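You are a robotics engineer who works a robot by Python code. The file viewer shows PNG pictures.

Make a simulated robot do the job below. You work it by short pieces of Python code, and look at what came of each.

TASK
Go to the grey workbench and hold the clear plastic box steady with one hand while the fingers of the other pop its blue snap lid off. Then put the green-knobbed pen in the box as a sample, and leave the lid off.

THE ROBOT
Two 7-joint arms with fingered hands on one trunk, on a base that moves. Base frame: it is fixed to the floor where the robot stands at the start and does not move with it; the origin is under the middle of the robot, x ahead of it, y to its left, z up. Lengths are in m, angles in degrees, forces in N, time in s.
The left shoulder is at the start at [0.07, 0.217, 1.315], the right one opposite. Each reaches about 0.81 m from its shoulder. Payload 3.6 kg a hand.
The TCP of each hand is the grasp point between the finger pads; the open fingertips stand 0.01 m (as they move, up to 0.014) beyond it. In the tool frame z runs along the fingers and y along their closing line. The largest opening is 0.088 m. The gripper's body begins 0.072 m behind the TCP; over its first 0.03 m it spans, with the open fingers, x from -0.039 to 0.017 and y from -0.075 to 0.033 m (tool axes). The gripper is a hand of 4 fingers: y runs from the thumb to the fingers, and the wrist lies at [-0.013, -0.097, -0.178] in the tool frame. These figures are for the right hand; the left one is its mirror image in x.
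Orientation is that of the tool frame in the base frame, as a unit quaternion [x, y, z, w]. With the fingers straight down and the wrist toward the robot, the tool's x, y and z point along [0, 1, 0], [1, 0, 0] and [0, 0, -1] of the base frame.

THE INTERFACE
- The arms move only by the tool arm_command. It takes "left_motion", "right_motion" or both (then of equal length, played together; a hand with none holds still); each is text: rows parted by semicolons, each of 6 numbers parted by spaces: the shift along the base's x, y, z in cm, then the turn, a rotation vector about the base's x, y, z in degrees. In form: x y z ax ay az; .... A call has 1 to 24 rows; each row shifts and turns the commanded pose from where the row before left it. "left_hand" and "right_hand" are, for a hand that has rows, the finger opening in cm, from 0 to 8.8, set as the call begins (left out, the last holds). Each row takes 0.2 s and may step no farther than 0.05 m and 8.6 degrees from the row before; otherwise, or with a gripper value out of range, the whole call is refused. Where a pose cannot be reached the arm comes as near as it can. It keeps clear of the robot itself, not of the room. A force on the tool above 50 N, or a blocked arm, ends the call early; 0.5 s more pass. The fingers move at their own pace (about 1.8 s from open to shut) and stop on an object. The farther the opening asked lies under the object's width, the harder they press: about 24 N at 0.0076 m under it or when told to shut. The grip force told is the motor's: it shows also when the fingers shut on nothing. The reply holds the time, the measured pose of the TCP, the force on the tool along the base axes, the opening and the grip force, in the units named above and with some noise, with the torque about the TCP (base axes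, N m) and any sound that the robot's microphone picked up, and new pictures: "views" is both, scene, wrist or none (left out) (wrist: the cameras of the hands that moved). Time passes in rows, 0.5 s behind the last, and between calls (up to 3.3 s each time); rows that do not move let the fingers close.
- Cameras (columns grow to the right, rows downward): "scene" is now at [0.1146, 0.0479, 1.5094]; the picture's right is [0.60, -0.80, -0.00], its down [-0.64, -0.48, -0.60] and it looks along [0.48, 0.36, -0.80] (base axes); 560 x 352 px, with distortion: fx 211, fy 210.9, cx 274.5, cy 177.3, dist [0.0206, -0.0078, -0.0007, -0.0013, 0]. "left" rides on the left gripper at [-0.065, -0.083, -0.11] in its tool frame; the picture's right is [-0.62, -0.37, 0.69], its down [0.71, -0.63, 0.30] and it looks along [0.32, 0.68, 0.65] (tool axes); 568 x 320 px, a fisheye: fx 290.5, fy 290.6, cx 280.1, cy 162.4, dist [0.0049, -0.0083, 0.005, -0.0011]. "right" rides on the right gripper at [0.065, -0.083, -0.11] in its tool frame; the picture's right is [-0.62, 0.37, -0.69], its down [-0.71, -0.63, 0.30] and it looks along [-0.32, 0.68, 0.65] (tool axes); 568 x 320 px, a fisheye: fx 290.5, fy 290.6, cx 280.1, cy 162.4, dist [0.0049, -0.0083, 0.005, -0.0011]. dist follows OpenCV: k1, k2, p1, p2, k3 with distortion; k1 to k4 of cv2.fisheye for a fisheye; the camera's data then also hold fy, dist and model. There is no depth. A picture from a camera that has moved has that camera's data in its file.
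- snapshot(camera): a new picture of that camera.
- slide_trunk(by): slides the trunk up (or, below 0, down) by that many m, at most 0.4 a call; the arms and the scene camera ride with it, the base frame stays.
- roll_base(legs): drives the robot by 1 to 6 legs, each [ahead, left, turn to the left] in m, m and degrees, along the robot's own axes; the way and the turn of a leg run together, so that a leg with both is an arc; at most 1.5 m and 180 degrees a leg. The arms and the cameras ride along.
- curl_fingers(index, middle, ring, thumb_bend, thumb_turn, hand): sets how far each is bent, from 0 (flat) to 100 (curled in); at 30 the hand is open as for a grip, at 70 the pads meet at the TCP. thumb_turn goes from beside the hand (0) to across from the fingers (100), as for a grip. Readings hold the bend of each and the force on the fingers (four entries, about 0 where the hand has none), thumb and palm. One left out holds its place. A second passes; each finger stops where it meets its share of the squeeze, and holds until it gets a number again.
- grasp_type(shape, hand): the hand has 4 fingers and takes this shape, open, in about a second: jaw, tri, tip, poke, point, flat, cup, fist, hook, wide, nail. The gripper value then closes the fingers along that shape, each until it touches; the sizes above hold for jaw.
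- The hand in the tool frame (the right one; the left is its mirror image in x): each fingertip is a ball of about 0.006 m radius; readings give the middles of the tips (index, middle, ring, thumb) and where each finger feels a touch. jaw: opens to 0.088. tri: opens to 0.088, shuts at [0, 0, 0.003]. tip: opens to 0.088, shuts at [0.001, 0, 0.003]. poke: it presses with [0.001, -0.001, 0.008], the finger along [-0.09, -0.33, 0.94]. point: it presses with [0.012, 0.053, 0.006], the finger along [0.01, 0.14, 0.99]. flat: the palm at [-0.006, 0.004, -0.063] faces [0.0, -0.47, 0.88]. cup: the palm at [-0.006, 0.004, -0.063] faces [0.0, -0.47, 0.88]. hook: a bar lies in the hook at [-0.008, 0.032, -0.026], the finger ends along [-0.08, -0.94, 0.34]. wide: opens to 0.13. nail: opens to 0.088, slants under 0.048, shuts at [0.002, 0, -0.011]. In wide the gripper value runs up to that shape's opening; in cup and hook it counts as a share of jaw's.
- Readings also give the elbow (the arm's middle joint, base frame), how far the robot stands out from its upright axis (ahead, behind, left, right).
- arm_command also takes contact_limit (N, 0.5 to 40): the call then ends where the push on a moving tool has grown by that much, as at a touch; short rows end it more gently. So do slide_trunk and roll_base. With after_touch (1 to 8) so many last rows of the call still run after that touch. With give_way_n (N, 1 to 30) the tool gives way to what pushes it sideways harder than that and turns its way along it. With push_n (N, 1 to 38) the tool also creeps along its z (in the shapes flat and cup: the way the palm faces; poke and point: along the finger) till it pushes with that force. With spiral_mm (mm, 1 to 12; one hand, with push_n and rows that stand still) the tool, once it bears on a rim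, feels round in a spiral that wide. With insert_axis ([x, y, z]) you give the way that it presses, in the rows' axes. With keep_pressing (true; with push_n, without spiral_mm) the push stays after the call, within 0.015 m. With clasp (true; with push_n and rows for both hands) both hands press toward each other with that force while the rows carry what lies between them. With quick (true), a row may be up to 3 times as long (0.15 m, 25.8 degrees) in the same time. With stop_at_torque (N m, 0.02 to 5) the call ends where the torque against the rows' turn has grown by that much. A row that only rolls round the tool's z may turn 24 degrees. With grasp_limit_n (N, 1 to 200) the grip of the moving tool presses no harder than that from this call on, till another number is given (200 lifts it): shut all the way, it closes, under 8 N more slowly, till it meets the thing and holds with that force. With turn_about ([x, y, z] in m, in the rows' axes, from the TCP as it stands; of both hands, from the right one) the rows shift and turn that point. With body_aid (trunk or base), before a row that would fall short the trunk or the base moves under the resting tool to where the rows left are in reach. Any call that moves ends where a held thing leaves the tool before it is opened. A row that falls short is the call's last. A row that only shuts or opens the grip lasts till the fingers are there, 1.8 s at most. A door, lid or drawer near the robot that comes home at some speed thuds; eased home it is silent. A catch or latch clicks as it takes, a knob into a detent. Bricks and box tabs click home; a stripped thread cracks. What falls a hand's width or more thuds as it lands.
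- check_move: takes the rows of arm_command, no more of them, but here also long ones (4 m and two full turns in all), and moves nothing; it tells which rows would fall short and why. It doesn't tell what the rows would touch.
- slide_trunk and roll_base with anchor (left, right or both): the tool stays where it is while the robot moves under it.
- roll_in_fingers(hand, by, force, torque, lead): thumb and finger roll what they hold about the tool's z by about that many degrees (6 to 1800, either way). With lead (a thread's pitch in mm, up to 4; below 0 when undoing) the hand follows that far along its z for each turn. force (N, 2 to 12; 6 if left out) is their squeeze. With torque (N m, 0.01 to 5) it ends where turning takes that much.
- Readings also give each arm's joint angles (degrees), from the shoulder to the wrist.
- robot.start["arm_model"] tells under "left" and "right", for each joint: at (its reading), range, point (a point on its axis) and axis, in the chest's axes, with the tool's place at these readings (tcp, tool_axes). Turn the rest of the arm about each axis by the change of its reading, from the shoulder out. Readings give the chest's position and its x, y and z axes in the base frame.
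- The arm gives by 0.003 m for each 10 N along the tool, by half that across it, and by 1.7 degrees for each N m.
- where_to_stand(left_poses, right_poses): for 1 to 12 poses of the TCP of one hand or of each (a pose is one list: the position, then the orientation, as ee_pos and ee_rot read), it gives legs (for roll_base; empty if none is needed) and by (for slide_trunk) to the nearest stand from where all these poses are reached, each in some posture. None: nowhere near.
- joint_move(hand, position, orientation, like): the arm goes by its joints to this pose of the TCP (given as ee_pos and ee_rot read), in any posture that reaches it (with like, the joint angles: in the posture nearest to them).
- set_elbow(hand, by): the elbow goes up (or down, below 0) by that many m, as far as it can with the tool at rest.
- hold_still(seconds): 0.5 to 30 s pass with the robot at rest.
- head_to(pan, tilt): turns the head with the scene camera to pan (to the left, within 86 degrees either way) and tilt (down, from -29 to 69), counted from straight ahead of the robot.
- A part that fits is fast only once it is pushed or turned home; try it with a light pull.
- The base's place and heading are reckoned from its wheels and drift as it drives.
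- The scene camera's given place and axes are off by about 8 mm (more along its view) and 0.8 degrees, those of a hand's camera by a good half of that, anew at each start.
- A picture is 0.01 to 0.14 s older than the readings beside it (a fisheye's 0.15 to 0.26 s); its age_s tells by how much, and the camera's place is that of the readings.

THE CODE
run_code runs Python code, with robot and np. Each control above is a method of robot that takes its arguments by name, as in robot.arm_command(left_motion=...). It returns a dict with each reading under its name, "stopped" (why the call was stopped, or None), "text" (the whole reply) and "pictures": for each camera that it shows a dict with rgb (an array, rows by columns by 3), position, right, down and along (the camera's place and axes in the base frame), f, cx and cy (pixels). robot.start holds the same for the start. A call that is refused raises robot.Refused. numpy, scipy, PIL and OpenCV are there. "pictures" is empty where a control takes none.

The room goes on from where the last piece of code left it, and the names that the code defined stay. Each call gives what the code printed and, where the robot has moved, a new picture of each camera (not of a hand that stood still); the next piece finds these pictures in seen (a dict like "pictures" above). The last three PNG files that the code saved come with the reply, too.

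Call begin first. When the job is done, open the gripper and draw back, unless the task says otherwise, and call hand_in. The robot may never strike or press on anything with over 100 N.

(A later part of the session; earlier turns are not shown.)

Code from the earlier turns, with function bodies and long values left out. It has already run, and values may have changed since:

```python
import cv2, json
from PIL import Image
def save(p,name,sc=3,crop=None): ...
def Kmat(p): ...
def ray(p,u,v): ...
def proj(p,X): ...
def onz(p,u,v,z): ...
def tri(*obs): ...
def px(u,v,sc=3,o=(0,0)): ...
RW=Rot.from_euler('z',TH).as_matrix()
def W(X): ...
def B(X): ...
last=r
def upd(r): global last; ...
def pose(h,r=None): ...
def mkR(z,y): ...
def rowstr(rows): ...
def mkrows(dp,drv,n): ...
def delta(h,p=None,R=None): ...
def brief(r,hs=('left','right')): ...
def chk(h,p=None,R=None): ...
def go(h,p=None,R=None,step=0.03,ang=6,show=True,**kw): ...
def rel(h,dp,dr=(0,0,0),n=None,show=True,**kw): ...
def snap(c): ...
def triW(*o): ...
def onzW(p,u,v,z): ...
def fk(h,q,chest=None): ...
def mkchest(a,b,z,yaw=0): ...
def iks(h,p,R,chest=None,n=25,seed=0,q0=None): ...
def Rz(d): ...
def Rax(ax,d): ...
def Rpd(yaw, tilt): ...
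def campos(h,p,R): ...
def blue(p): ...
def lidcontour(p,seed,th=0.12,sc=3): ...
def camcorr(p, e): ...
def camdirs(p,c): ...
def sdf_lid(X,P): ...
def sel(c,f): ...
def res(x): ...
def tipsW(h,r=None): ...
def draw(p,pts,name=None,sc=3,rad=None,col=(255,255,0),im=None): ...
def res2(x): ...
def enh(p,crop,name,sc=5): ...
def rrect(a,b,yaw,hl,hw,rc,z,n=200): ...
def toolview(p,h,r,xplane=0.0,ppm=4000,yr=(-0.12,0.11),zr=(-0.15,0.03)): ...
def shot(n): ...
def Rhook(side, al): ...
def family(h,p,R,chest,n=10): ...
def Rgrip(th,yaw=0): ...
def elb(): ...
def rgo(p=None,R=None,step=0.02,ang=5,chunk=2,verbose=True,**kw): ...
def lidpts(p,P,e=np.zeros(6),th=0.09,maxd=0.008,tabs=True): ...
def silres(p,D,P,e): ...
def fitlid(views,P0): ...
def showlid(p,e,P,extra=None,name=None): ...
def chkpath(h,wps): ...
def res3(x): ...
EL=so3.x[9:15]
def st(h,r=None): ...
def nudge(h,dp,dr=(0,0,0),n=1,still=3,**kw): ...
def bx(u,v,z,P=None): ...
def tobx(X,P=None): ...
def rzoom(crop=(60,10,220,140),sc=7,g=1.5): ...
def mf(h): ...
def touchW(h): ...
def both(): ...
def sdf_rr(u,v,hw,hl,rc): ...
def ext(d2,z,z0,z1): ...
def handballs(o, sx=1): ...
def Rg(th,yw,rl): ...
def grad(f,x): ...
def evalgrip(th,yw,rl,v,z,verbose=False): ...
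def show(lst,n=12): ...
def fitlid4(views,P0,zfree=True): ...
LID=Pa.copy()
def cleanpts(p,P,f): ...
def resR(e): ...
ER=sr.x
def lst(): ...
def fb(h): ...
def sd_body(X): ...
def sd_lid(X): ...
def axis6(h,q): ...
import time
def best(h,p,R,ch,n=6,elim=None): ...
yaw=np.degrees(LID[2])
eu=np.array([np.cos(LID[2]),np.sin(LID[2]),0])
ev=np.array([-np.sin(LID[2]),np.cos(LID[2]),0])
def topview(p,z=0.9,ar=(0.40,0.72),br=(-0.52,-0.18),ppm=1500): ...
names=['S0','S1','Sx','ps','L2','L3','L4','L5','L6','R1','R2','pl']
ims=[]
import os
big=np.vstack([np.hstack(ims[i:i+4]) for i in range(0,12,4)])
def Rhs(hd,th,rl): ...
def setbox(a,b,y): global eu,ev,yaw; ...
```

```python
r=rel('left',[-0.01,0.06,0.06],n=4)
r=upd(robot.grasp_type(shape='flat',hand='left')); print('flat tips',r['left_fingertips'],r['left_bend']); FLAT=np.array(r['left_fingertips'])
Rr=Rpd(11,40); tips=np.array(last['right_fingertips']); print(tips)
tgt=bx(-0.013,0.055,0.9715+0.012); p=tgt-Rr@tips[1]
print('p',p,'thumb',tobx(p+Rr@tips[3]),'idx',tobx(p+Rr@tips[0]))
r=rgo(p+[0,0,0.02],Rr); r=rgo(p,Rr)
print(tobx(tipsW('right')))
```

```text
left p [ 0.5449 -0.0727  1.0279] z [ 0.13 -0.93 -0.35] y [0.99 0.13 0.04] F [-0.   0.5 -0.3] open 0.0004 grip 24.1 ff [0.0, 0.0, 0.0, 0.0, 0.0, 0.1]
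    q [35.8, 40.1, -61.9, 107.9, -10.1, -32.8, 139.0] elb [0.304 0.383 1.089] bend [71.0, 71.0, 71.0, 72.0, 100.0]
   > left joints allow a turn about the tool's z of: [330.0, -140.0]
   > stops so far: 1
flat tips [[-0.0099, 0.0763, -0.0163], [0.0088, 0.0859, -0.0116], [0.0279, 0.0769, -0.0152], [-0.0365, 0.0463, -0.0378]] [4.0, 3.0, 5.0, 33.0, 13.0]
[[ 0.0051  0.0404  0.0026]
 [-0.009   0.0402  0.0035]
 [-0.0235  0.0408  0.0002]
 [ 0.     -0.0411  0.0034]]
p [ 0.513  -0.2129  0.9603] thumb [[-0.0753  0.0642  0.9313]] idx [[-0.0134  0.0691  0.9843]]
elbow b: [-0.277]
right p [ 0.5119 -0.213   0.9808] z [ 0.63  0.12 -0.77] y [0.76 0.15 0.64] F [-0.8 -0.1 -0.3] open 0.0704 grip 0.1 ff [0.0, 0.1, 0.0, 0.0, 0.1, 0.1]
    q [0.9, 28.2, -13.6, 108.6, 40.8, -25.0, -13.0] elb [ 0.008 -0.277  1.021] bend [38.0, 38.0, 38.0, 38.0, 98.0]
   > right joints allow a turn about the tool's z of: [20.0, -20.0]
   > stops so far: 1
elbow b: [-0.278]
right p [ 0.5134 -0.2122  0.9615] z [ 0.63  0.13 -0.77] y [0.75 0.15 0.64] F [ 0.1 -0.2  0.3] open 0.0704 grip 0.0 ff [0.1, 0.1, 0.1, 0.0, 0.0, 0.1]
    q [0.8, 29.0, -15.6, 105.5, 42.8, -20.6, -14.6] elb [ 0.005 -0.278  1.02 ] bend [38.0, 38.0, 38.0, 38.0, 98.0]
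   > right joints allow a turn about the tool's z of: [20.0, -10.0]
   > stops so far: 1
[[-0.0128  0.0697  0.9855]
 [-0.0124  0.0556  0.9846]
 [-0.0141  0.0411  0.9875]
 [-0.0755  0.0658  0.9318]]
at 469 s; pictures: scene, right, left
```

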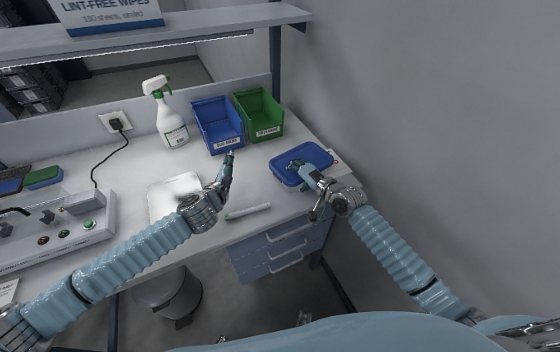

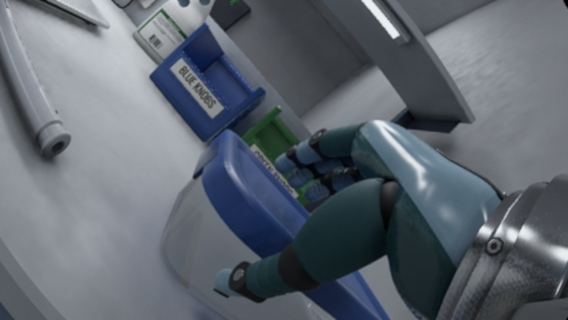

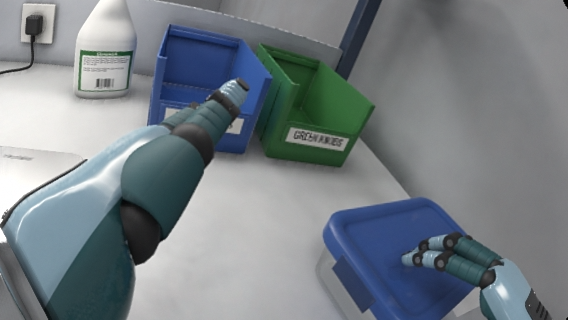

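```python
r=rel('right',[0,0,-0.018],n=4,contact_limit=2.0)
r=nudge('right',[0,0,-0.001]); print(fb('right'))
if mf('right')[2]<2.5: r=nudge('right',[0,0,-0.0015]); print(fb('right'))
if 1.5<mf('right')[2]<7:
    r=nudge('right',0.04*ev,n=10); print(fb('right'),elb())
pl=snap('left'); P=LID.copy(); P[:2]+=0.038*ev[:2]; P1=fitlid4([(pl,EL)],P); showlid(pl,EL,P1,None,'l.png')
```

```text
right p [ 0.5136 -0.2123  0.9471] z [ 0.64  0.12 -0.76] y [0.75 0.14 0.65] F [-0.3  1.2  1. ] open 0.0701 grip 0.1 ff [0.5, 0.5, 0.1, 0.1, 0.0, 0.1]
    q [0.9, 29.8, -17.4, 103.3, 44.2, -17.3, -15.7] elb [ 0.005 -0.282  1.023] bend [38.0, 38.0, 38.0, 38.0, 98.0]
STOPPED stopped in row 4 (right hand): the force on the tool changed by as much as was asked; the commanded pose now lies on the row's line, as far along as the tool got
   > right_touch: [[0.0046, 0.0377, 0.0072], [-0.0107, 0.0383, 0.0072], -, -]
   > right joints allow a turn about the tool's z of: [20.0, -10.0]
   > stops so far: 1
   > stopped in row 4 (right hand): the force on the tool changed by as much as was asked; the commanded pose now lies on the row's line, as far along as the tool got
right [ 0.5134 -0.2124  0.947 ] F [-0.6  0.2  2.8] ff [1.0, 1.4, 0.0, 0.0, 0.0, 0.0] bend [38.0, 38.0, 38.0, 38.0, 98.0] [] 
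[-0.  -0.1  1.8]
right [ 0.5129 -0.2129  0.9454] F [-0.2  0.1  4.2] ff [1.6, 2.0, 0.1, 0.1, 0.0, 0.0] bend [38.0, 38.0, 38.0, 38.0, 98.0] [] 
[0.5 0.1 3.6]
right [ 0.5059 -0.1736  0.9466] F [ 1.  -0.6  4.4] ff [1.5, 2.5, 0.0, 0.1, 0.0, 0.0] bend [38.0, 38.0, 38.0, 38.0, 98.0] [] 
[ 0.5 -1.4  3.7] [-0.0016 -0.2428  1.006 ]
lid [ 0.5558 -0.2334  0.0925  0.0006] rms mm 0.18011156048326965 75
at 475 s; pictures: scene, right, l.png
```

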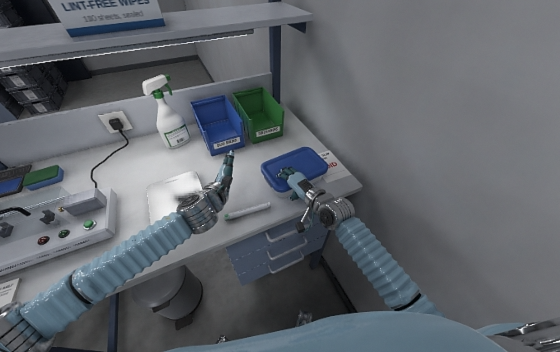

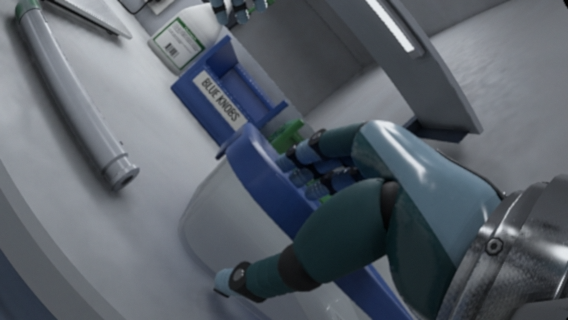

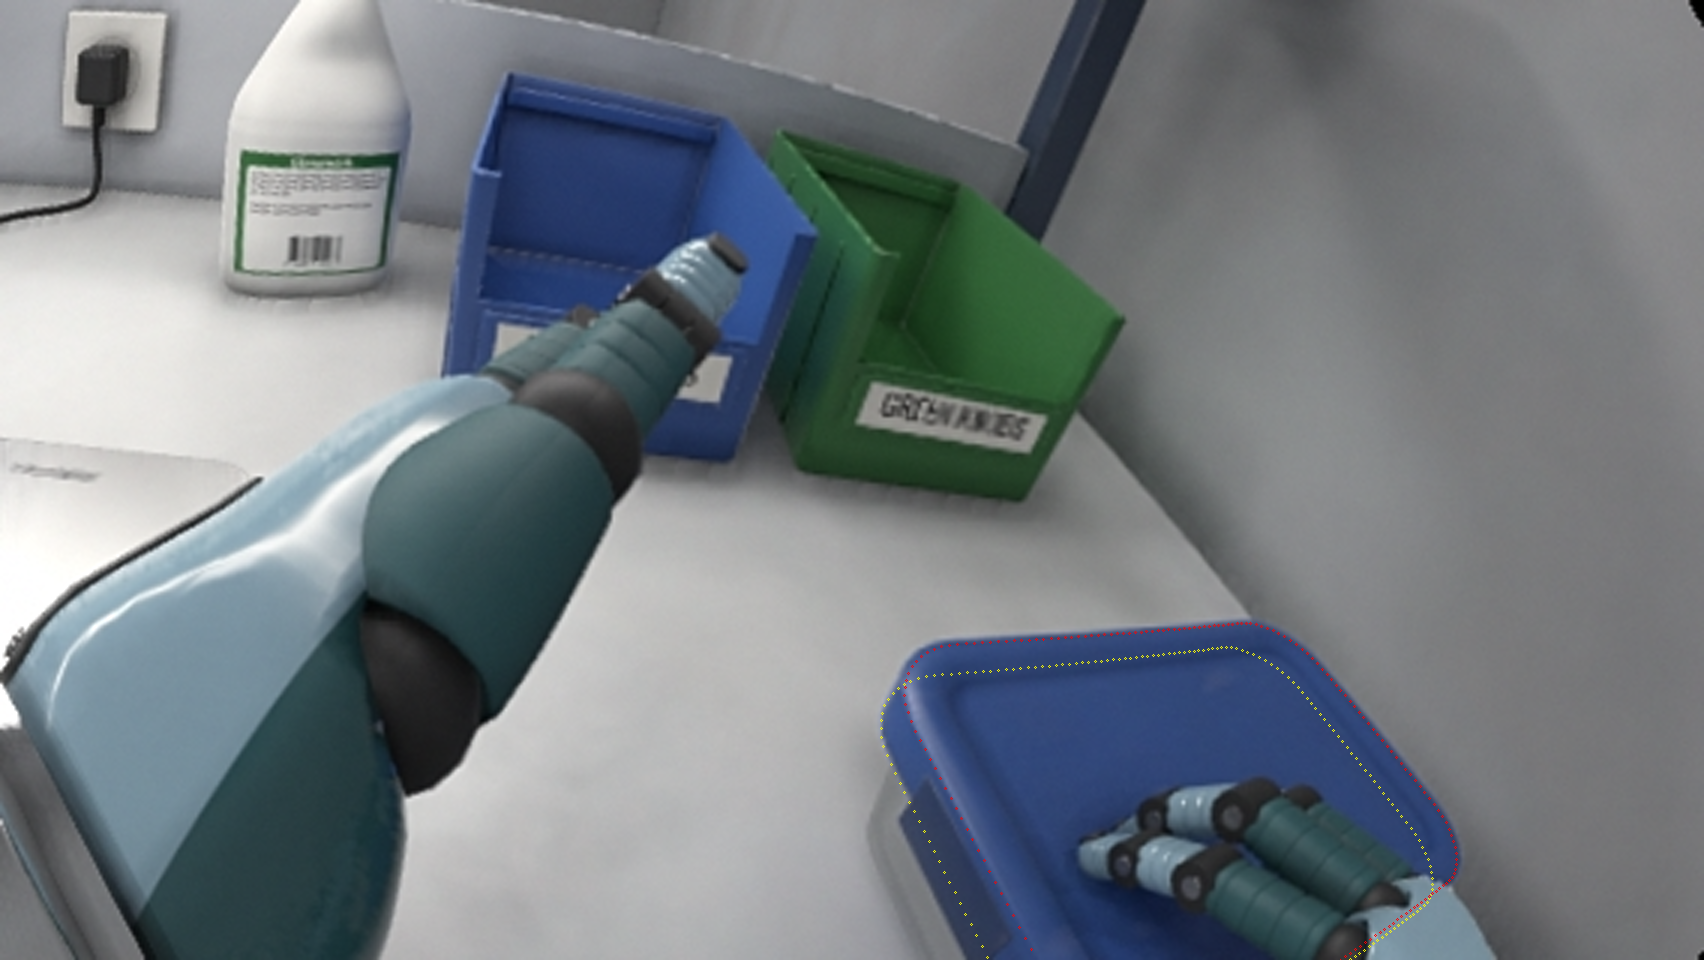

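```python
setbox(*P1[:3])
tp=tipsW('right'); c=(tp[0]+tp[1])/2; p,R=pose('right'); print(tobx(tp))
r=nudge('right',[-0.025,0.002,0],[0,0,6],n=8,turn_about=list(B(c-p))); print(fb('right'),elb())
pl=snap('left'); P=LID.copy(); P[0]-=0.017; P[2]+=0.12; P1=fitlid4([(pl,EL)],P); showlid(pl,EL,P1,None,'l.png')
```

```text
[[-0.0125  0.0724  0.9709]
 [-0.011   0.058   0.9711]
 [-0.011   0.0438  0.9731]
 [-0.0739  0.0622  0.9166]]
right [ 0.4818 -0.1752  0.9463] F [0.8 0.7 4.1] ff [2.1, 1.7, 0.0, 0.0, 0.1, 0.0] bend [38.0, 38.0, 38.0, 38.0, 98.0] [] 
[ 1.4 -0.1  3.9] [-0.0166 -0.2938  1.0291]
lid [ 0.5408 -0.2302  0.2073 -0.0001] rms mm 0.20709701577108508 74
at 477 s; pictures: scene, right, l.png
```

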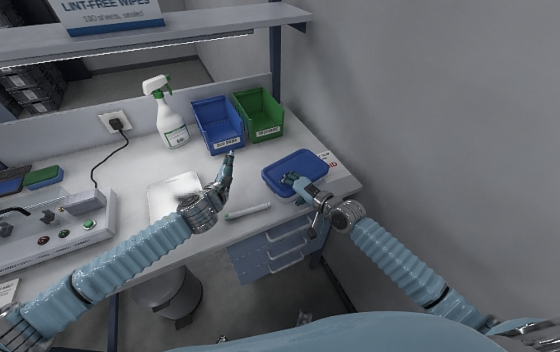

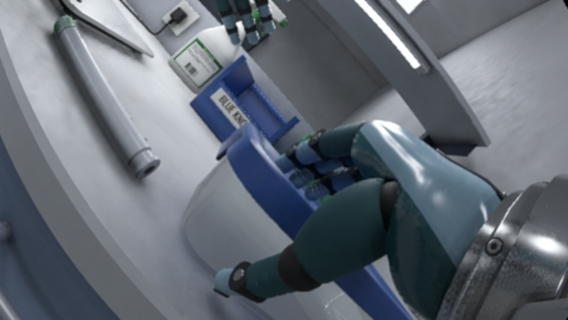

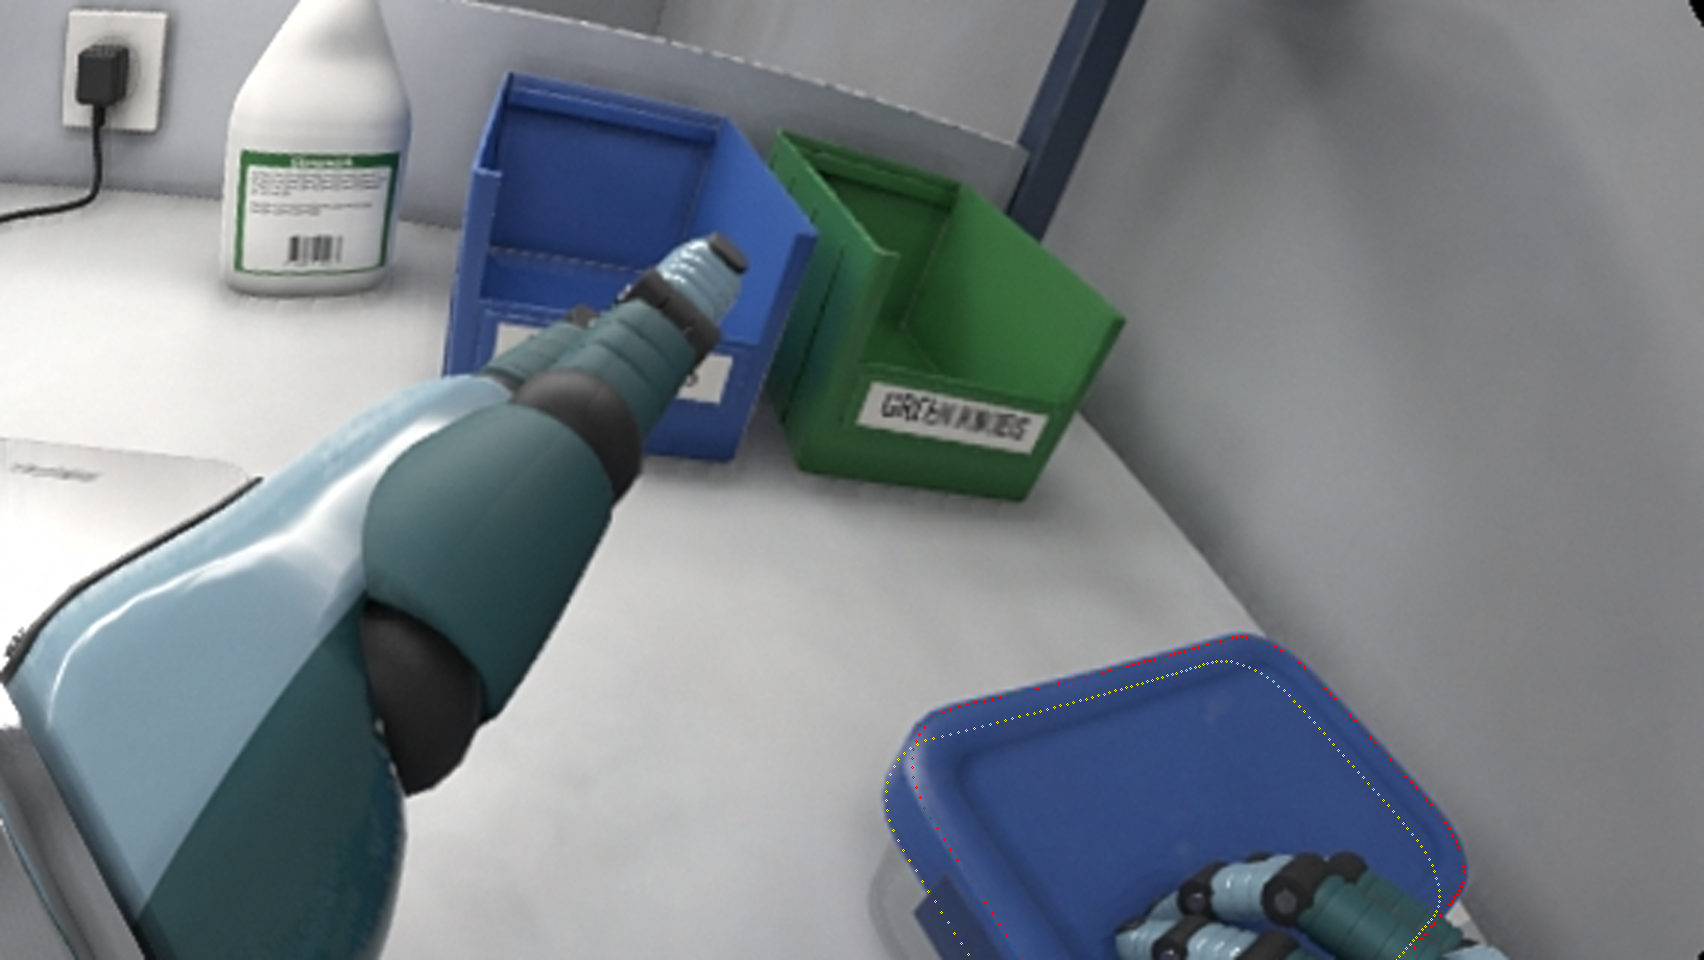

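```python
setbox(*P1[:3])
r=upd(robot.set_elbow(hand='right',by=-0.03)); print(elb(),r['right_joint angles']); st('right')
tp=tipsW('right'); c=(tp[0]+tp[1])/2; p,R=pose('right'); print(tobx(tp))
r=nudge('right',[-0.011,0.001,0],[0,0,4],n=4,turn_about=list(B(c-p))); print(fb('right'),elb())
if elb()[1]>-0.31:
    tp=tipsW('right'); c=(tp[0]+tp[1])/2; p,R=pose('right')
    r=nudge('right',[-0.011,0.001,0],[0,0,4],n=4,turn_about=list(B(c-p))); print(fb('right'),elb())
r=nudge('right',[0,0,0.008],n=2)
pl=snap('left'); P=LID.copy(); P[0]-=0.013; P[2]+=0.13; P1=fitlid4([(pl,EL)],P); showlid(pl,EL,P1,None,'l.png')
```

```text
[-0.0182 -0.2429  1.0064] [-7.4, 21.9, -11.0, 109.8, 56.5, -24.5, -37.2]
right [ 0.4813 -0.1752  0.9465] F [0.7 0.  5. ] ff [1.7, 2.7, 0.1, 0.0, 0.0, 0.0] bend [39.0, 38.0, 38.0, 38.0, 98.0] [] 
[[-0.015   0.0738  0.9708]
 [-0.0128  0.0594  0.9696]
 [-0.0139  0.0451  0.9728]
 [-0.0766  0.0646  0.9165]]
right [ 0.4707 -0.1754  0.946 ] F [1.4 0.3 3.8] ff [2.0, 1.8, 0.1, 0.0, 0.1, 0.0] bend [38.0, 38.0, 38.0, 38.0, 98.0] [] 
[1.4 0.3 4.1] [-0.0242 -0.2673  1.0173]
right [ 0.46   -0.1778  0.9459] F [ 0.8 -0.2  5.1] ff [2.1, 1.9, 0.0, 0.0, 0.1, 0.1] bend [38.0, 38.0, 38.0, 38.0, 98.0] [] 
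[ 1.3 -0.5  3.7] [-0.0277 -0.2816  1.0266]
right [ 0.4601 -0.1757  0.9515] F [ 0.7 -0.6  0.2] ff [0.0, 0.1, 0.1, 0.0, 0.0, 0.0] bend [39.0, 39.0, 38.0, 38.0, 98.0] [] 
lid [ 0.5254 -0.223   0.3208  0.0005] rms mm 0.34701258845885247 71
at 483 s; pictures: scene, right, l.png
```

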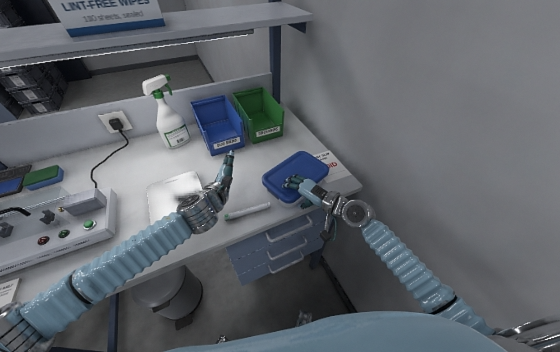

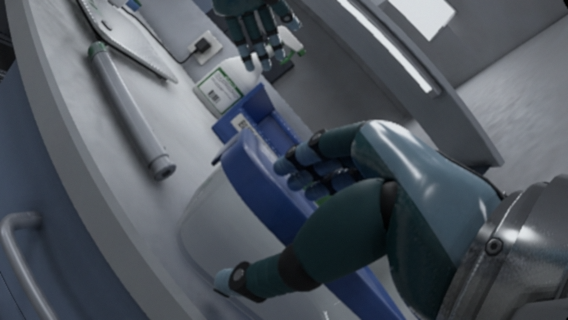

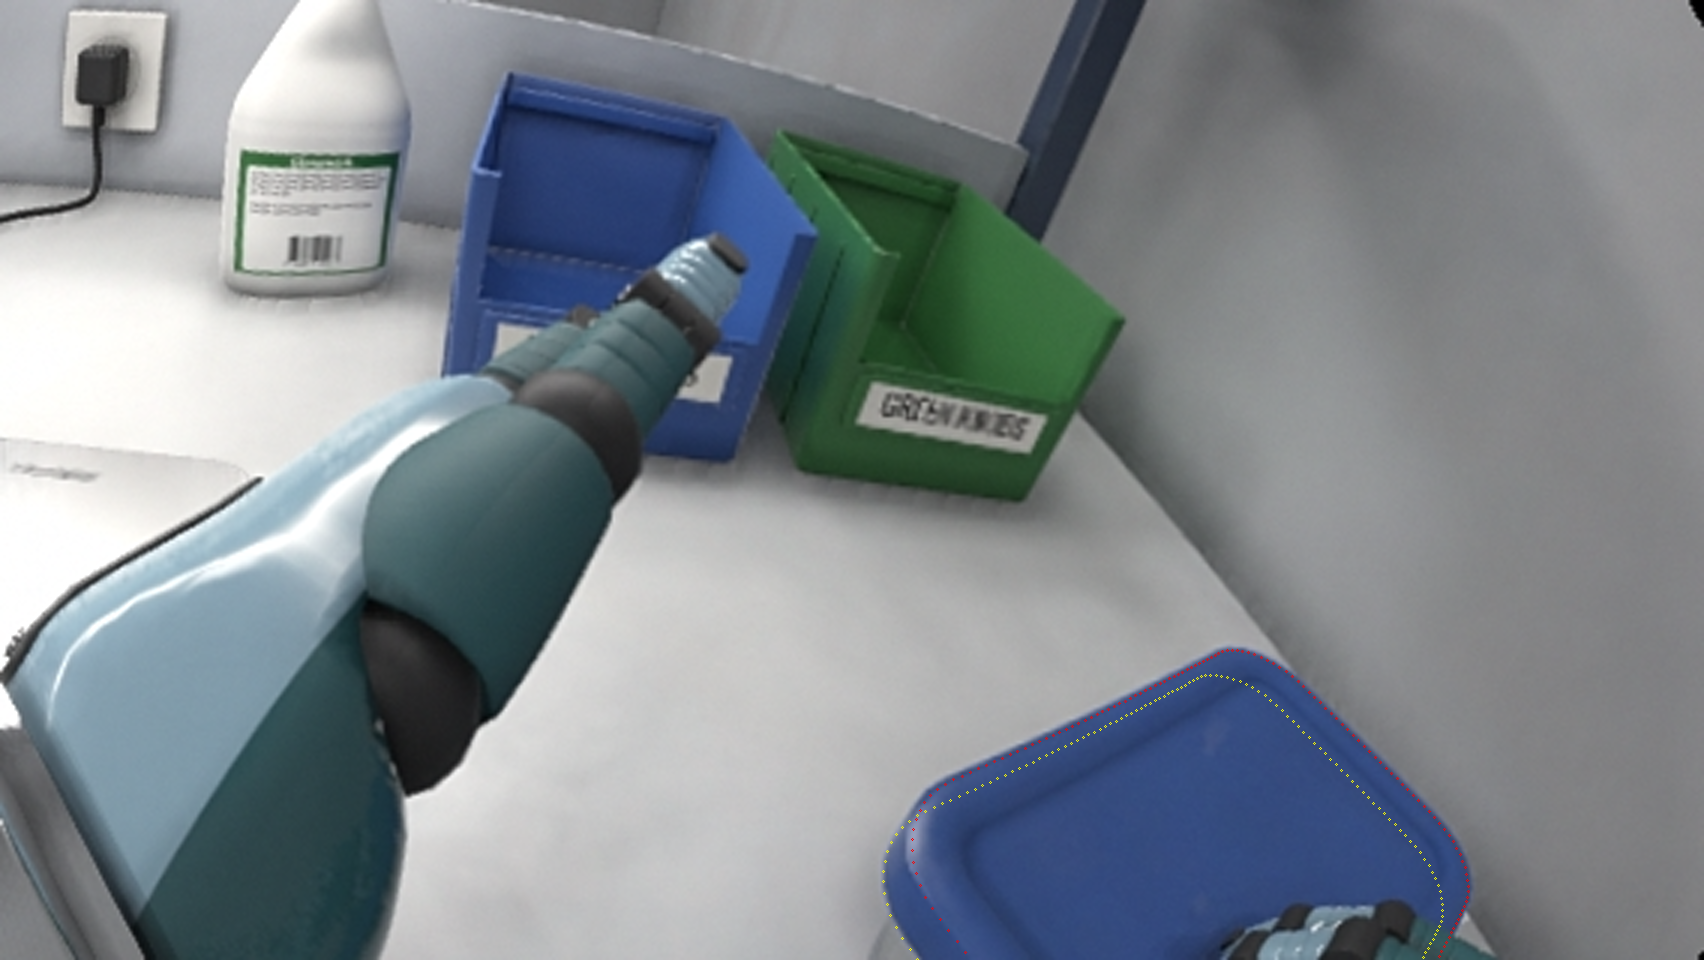

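```python
setbox(*P1[:3])
r=rel('right',-0.025*eu+[0,0,0.01],n=3,show=False)
r=rel('right',-0.02*eu+[0,0,0.05],n=4)
Rp=Rhs(yaw,20,15)
p0,R0=pose('right')
chkpath('right',[(bx(-0.13,0.0,1.01),Rp),(bx(-0.11,-0.035,0.94),Rp),(bx(-0.066,-0.035,0.935),Rp)])
RL=Rpd(yaw-90-14,8); pL=bx(0.066,-0.012,0.938)-RL@FLAT[0]; print(pL)
chkpath('left',[(np.array([0.56,-0.08,1.03]),RL),(pL+0.03*eu+[0,0,0.07],RL),(pL+0.02*eu,RL),(pL,RL)])
```

```text
right p [ 0.4171 -0.191   1.0122] z [ 0.59  0.27 -0.76] y [0.69 0.32 0.65] F [-0.6  0.   0. ] open 0.0701 grip 0.1 ff [0.0, 0.0, 0.1, 0.0, 0.0, 0.1]
    q [-17.5, 38.8, -1.5, 125.5, 74.0, -28.3, -37.5] elb [-0.069 -0.306  1.052] bend [39.0, 39.0, 38.0, 38.0, 98.0]
   > right joints allow a turn about the tool's z of: [40.0, -200.0]
   > stops so far: 1
every row is in reach
right fingertips at the last pose, as now bent (base frame): [[0.581, 0.003, 0.948], [0.58, -0.003, 0.936], [0.579, -0.011, 0.924], [0.519, 0.051, 0.923]]
[ 0.596  -0.1397  0.9112]
every row is in reach
left fingertips at the last pose, as now bent (base frame): [[0.615, 0.136, 0.941], [0.635, 0.14, 0.939], [0.646, 0.158, 0.942], [0.575, 0.149, 0.957]]
at 485 s; pictures: scene, right
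```

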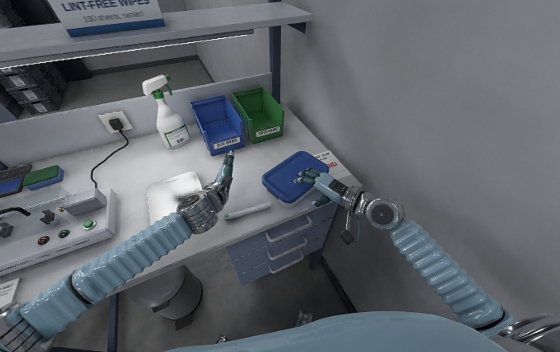

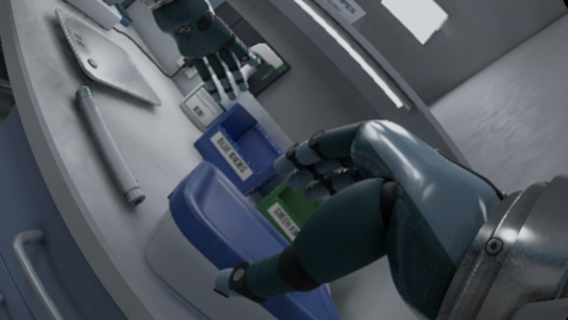

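```python
r=rgo(bx(-0.13,0.0,1.01),Rp,right_hand=4.6)
r=go('left',np.array([0.57,-0.09,1.02]),RL)
r=upd(robot.curl_fingers(hand='left',index=4,middle=4,ring=4,thumb_bend=80,thumb_turn=70)); print(r['left_fingertips'],r['left_bend'],r['left_finger forces'])
print(tobx(tipsW('left')))
```

```text
elbow b: [-0.29, -0.269, -0.237, -0.206, -0.178, -0.153, -0.114, -0.183, -0.153]
right p [ 0.4015 -0.2647  1.0089] z [ 0.92  0.22 -0.33] y [ 0.31 -0.92  0.25] F [ 0.1 -1.   0.4] open 0.0459 grip 0.0 ff [0.1, 0.2, 0.0, 0.0, 0.0, 0.1]
    q [-30.8, 7.7, 0.6, 129.0, -32.4, -18.2, 105.4] elb [-0.111 -0.153  1.015] bend [49.0, 50.0, 49.0, 49.0, 100.0]
   > right joints allow a turn about the tool's z of: [60.0, -290.0]
   > stops so far: 1
left p [ 0.5727 -0.0893  1.0213] z [ 0.01 -0.14 -0.99] y [ 0.08 -0.99  0.14] F [-0.2 -0.2 -0.1] open 0.0806 grip 0.1 ff [0.0, 0.0, 0.0, 0.1, 0.0, 0.1]
    q [109.5, 15.0, -137.6, 73.5, -4.1, 27.1, 109.9] elb [0.389 0.25  1.338] bend [1.0, 0.0, 1.0, 32.0, 0.0]
   > left joints allow a turn about the tool's z of: [50.0, -20.0]
   > stops so far: 1
[[-0.0095, 0.0771, -0.0159], [0.0095, 0.0857, -0.0126], [0.0268, 0.0786, -0.016], [-0.0576, 0.0199, -0.0312]] [4.0, 3.0, 4.0, 81.0, 23.0] [0.0, 0.1, 0.1, 0.0, 0.1, 0.1]
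[[0.0601 0.0422 1.0477]
 [0.0764 0.0289 1.0457]
 [0.095  0.0321 1.0481]
 [0.0275 0.1108 1.0549]]
at 499 s; pictures: scene, right, left
```

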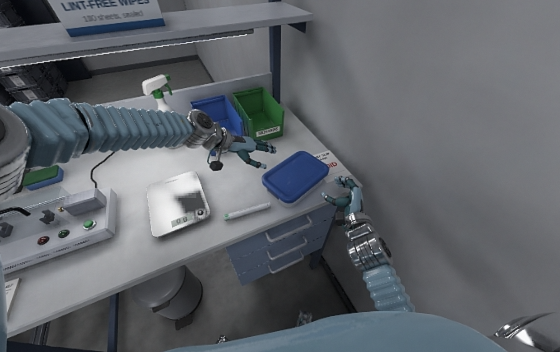

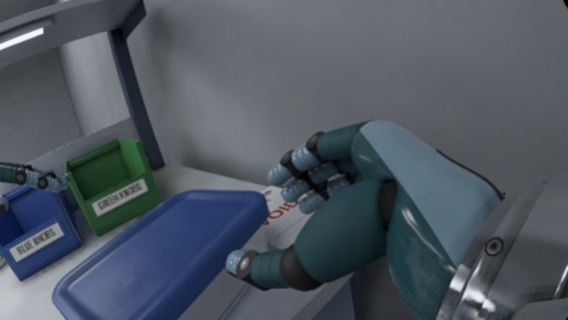

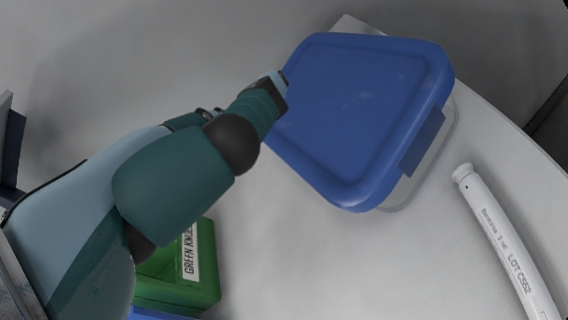

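```python
r=upd(robot.curl_fingers(hand='left',thumb_bend=85,thumb_turn=100)); print(r['left_fingertips'],r['left_bend'],r['left_finger forces'])
r=upd(robot.hold_still(seconds=2)); print(r['left_fingertips'],r['left_bend'],r['left_finger forces'])
r=upd(robot.set_elbow(hand='left',by=-0.10)); brief(r,('left',))
pl=snap('left'); pr=snap('right')
P1=fitlid4([(pl,EL)],LID); P2=fitlid4([(pr,ER)],LID); P3=fitlid4([(pl,EL),(pr,ER)],LID)
showlid(pl,EL,P3,tipsW('left'),'l.png'); showlid(pr,ER,P3,tipsW('right'),'r.png')
```

```text
[[-0.0095, 0.0771, -0.0159], [0.0095, 0.0857, -0.0126], [0.0268, 0.0786, -0.016], [-0.0437, 0.0164, -0.0208]] [4.0, 3.0, 4.0, 85.0, 33.0] [0.1, 0.0, 0.1, 0.0, 0.0, 0.0]
[[-0.0095, 0.0771, -0.0159], [0.0095, 0.0857, -0.0126], [0.0268, 0.0786, -0.016], [-0.0428, 0.018, -0.0223]] [4.0, 3.0, 4.0, 84.0, 30.0] [0.0, 0.1, 0.0, 0.0, 0.0, 0.0]
left p [ 0.5724 -0.0894  1.0206] z [ 0.01 -0.13 -0.99] y [ 0.08 -0.99  0.13] F [ 0.1 -0.3 -0.2] open 0.0535 grip 0.1 ff [0.0, 0.1, 0.0, 0.0, 0.0, 0.0]
    q [84.6, 27.1, -96.4, 73.5, -66.7, 40.6, 143.1] elb [0.4   0.299 1.239] bend [4.0, 4.0, 4.0, 84.0, 31.0]
   > stops so far: 1
lid [ 0.5283 -0.2223  0.3258  0.0033] rms mm 0.5856644649446661 123
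lid [ 0.5323 -0.2226  0.3411  0.0033] rms mm 1.0090034226569922 110
lid [ 0.5291 -0.2208  0.3363  0.0044] rms mm 1.051299776302766 237
at 504 s; pictures: scene, left, l.png, r.png
```

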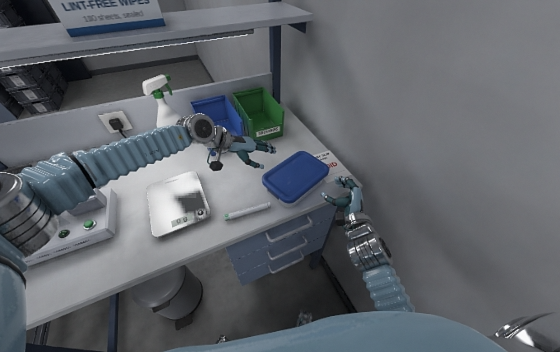

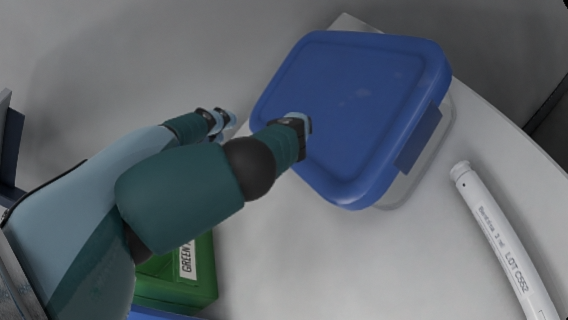

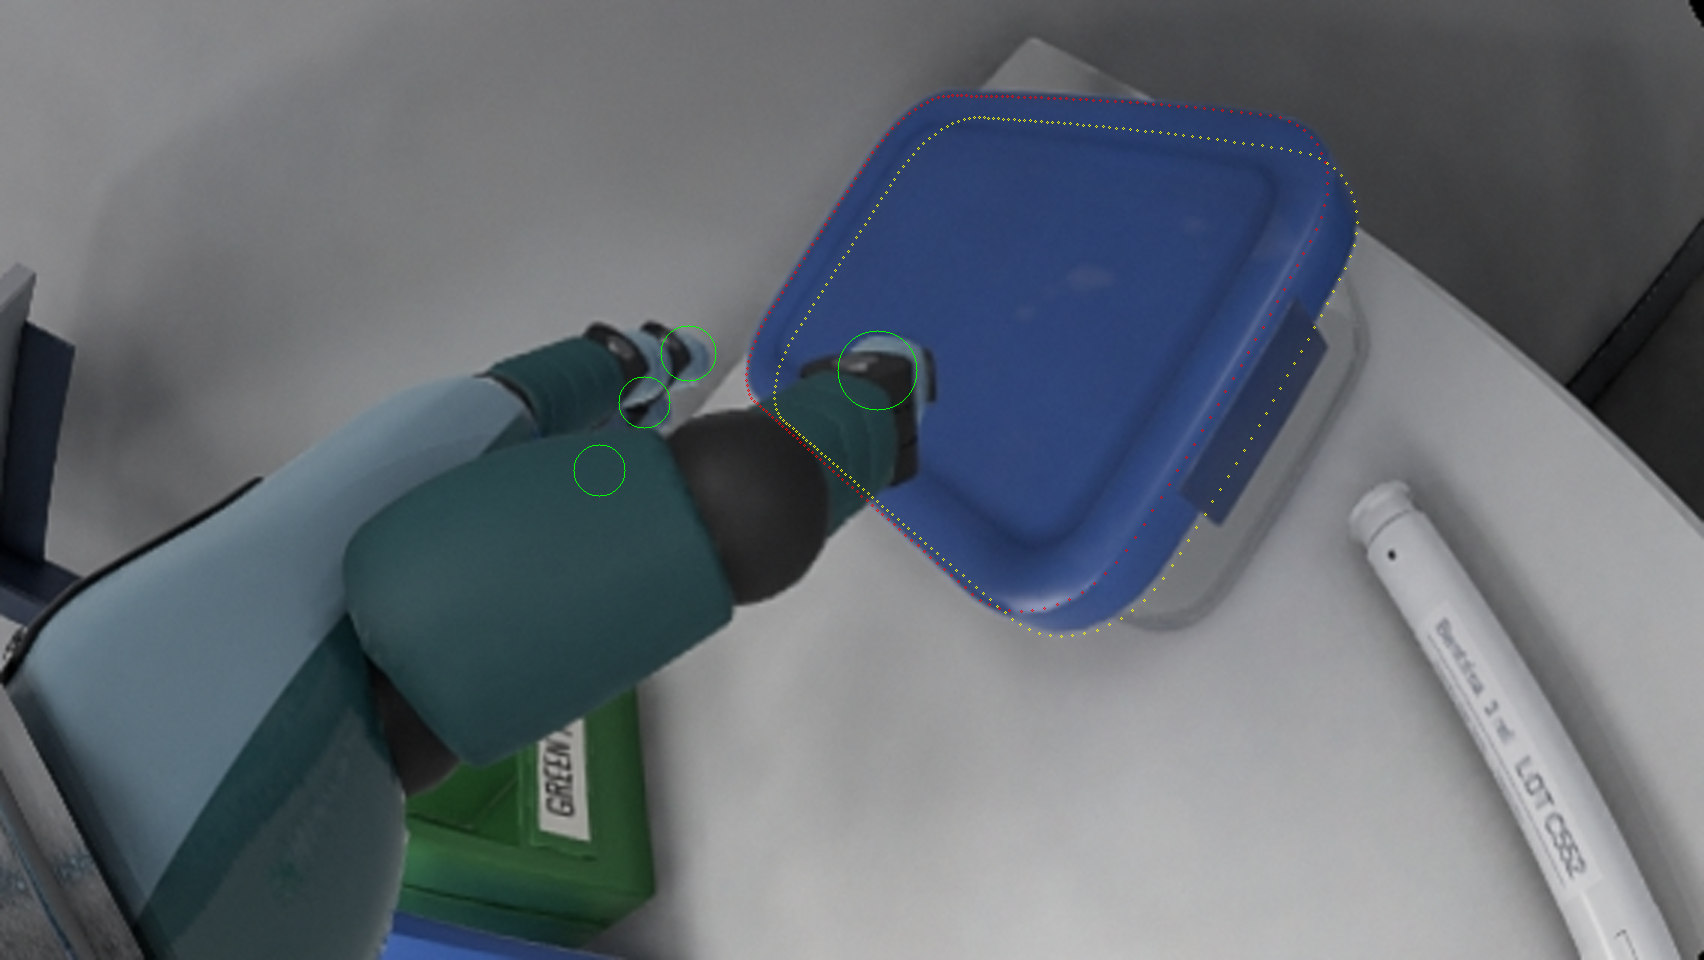

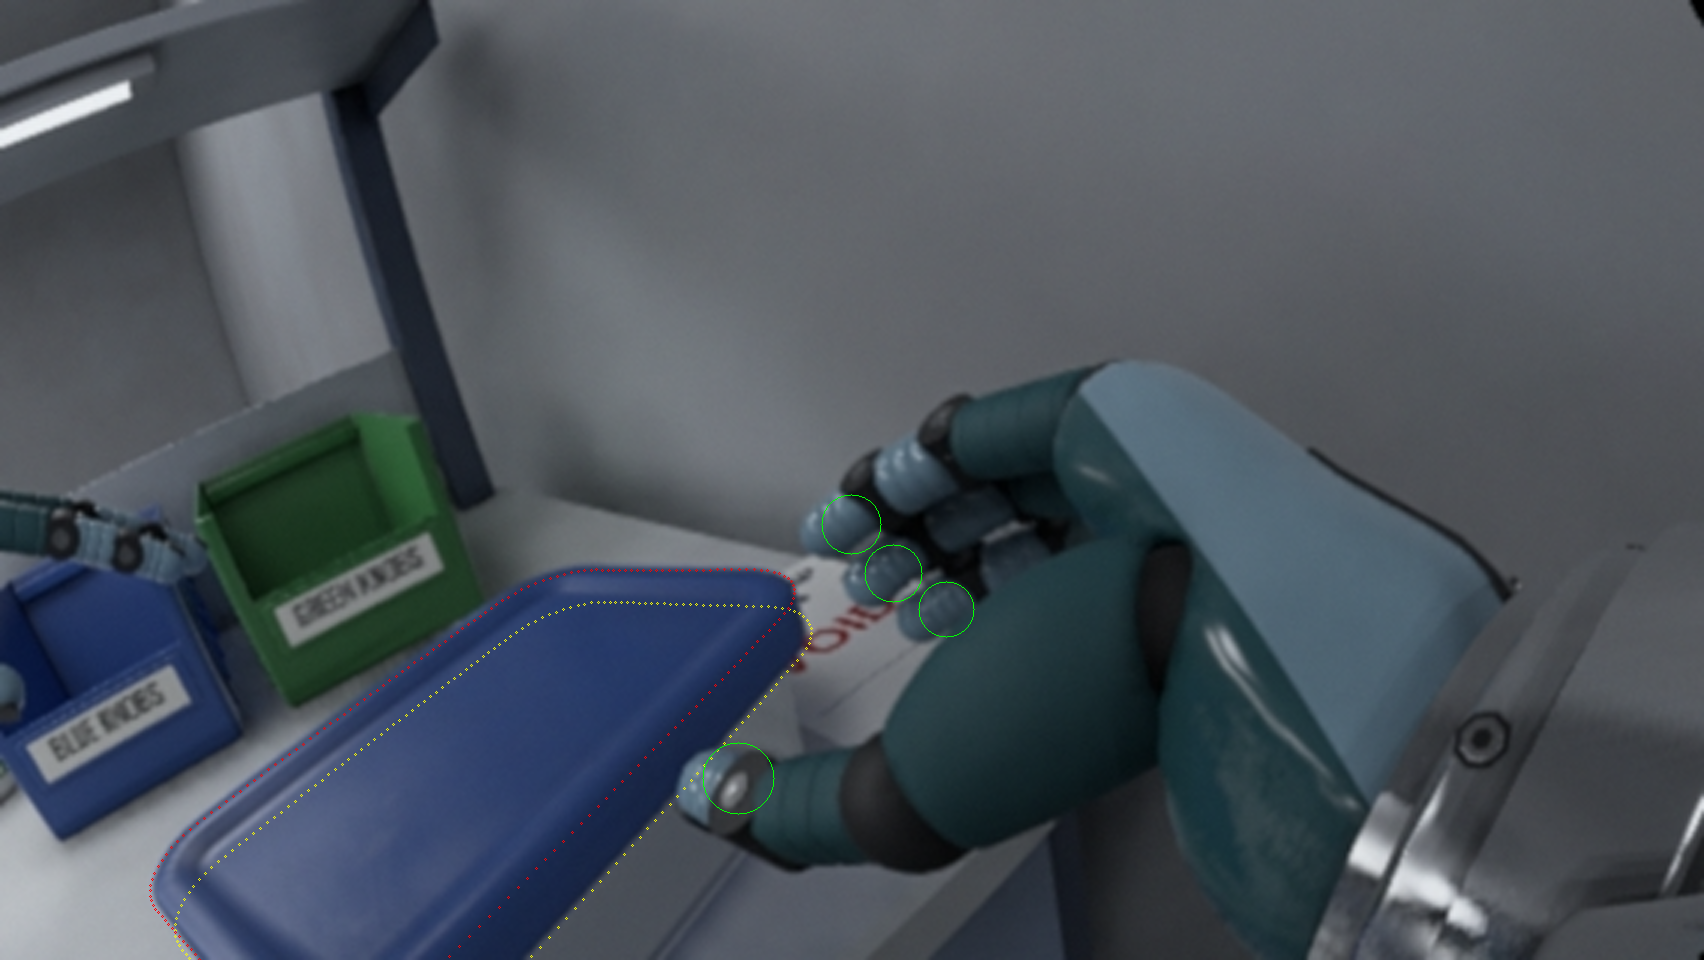

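```python
setbox(0.5275,-0.2225,0.326)
r=upd(robot.grasp_type(shape='jaw',hand='left')); print(r['left_fingertips'],r['left_bend'])
r=upd(robot.hold_still(seconds=1)); print(r['left_fingertips'],r['left_bend'])
r=upd(robot.curl_fingers(hand='left',index=2,middle=2,ring=2)); print(r['left_fingertips'],r['left_bend'])
r=upd(robot.curl_fingers(hand='left',thumb_bend=85)); print(r['left_fingertips'],r['left_bend'])
r=upd(robot.hold_still(seconds=1)); print(r['left_fingertips'],r['left_bend'],r['left_finger forces'])
print(tobx(tipsW('left')))
pl=snap('left'); showlid(pl,EL,LID,tipsW('left'),'l.png'); save(snap('scene'),'s.png',6,crop=(160,90,400,260))
```

```text
[[-0.0055, 0.0468, 0.0025], [0.0096, 0.0517, 0.0032], [0.0231, 0.0544, -0.001], [-0.0031, -0.0449, 0.0033]] [31.0, 29.0, 26.0, 33.0, 94.0]
[[-0.0055, 0.0468, 0.0025], [0.0091, 0.0498, 0.0047], [0.0233, 0.0513, -0.0001], [-0.0002, -0.0507, 0.0005]] [32.0, 30.0, 30.0, 35.0, 97.0]
[[-0.008, 0.0611, -0.0028], [0.0088, 0.0816, -0.0093], [0.0271, 0.08, -0.0182], [-0.0002, -0.0507, 0.0005]] [19.0, 7.0, 3.0, 33.0, 100.0]
[[-0.0083, 0.0732, -0.0116], [0.0096, 0.0867, -0.0138], [0.0271, 0.08, -0.0182], [-0.0076, 0.0014, 0.0014]] [8.0, 2.0, 3.0, 80.0, 82.0]
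[[-0.0096, 0.0783, -0.0167], [0.0096, 0.0867, -0.0138], [0.0271, 0.08, -0.0182], [-0.0052, 0.0135, -0.0084]] [2.0, 2.0, 3.0, 98.0, 82.0] [0.0, 0.0, 0.0, 0.1, 0.1, 0.0]
[[0.0566 0.042  1.0477]
 [0.0731 0.0289 1.046 ]
 [0.0919 0.0316 1.0495]
 [0.0764 0.1021 1.0306]]
at 509 s; pictures: scene, left, l.png, s.png
```

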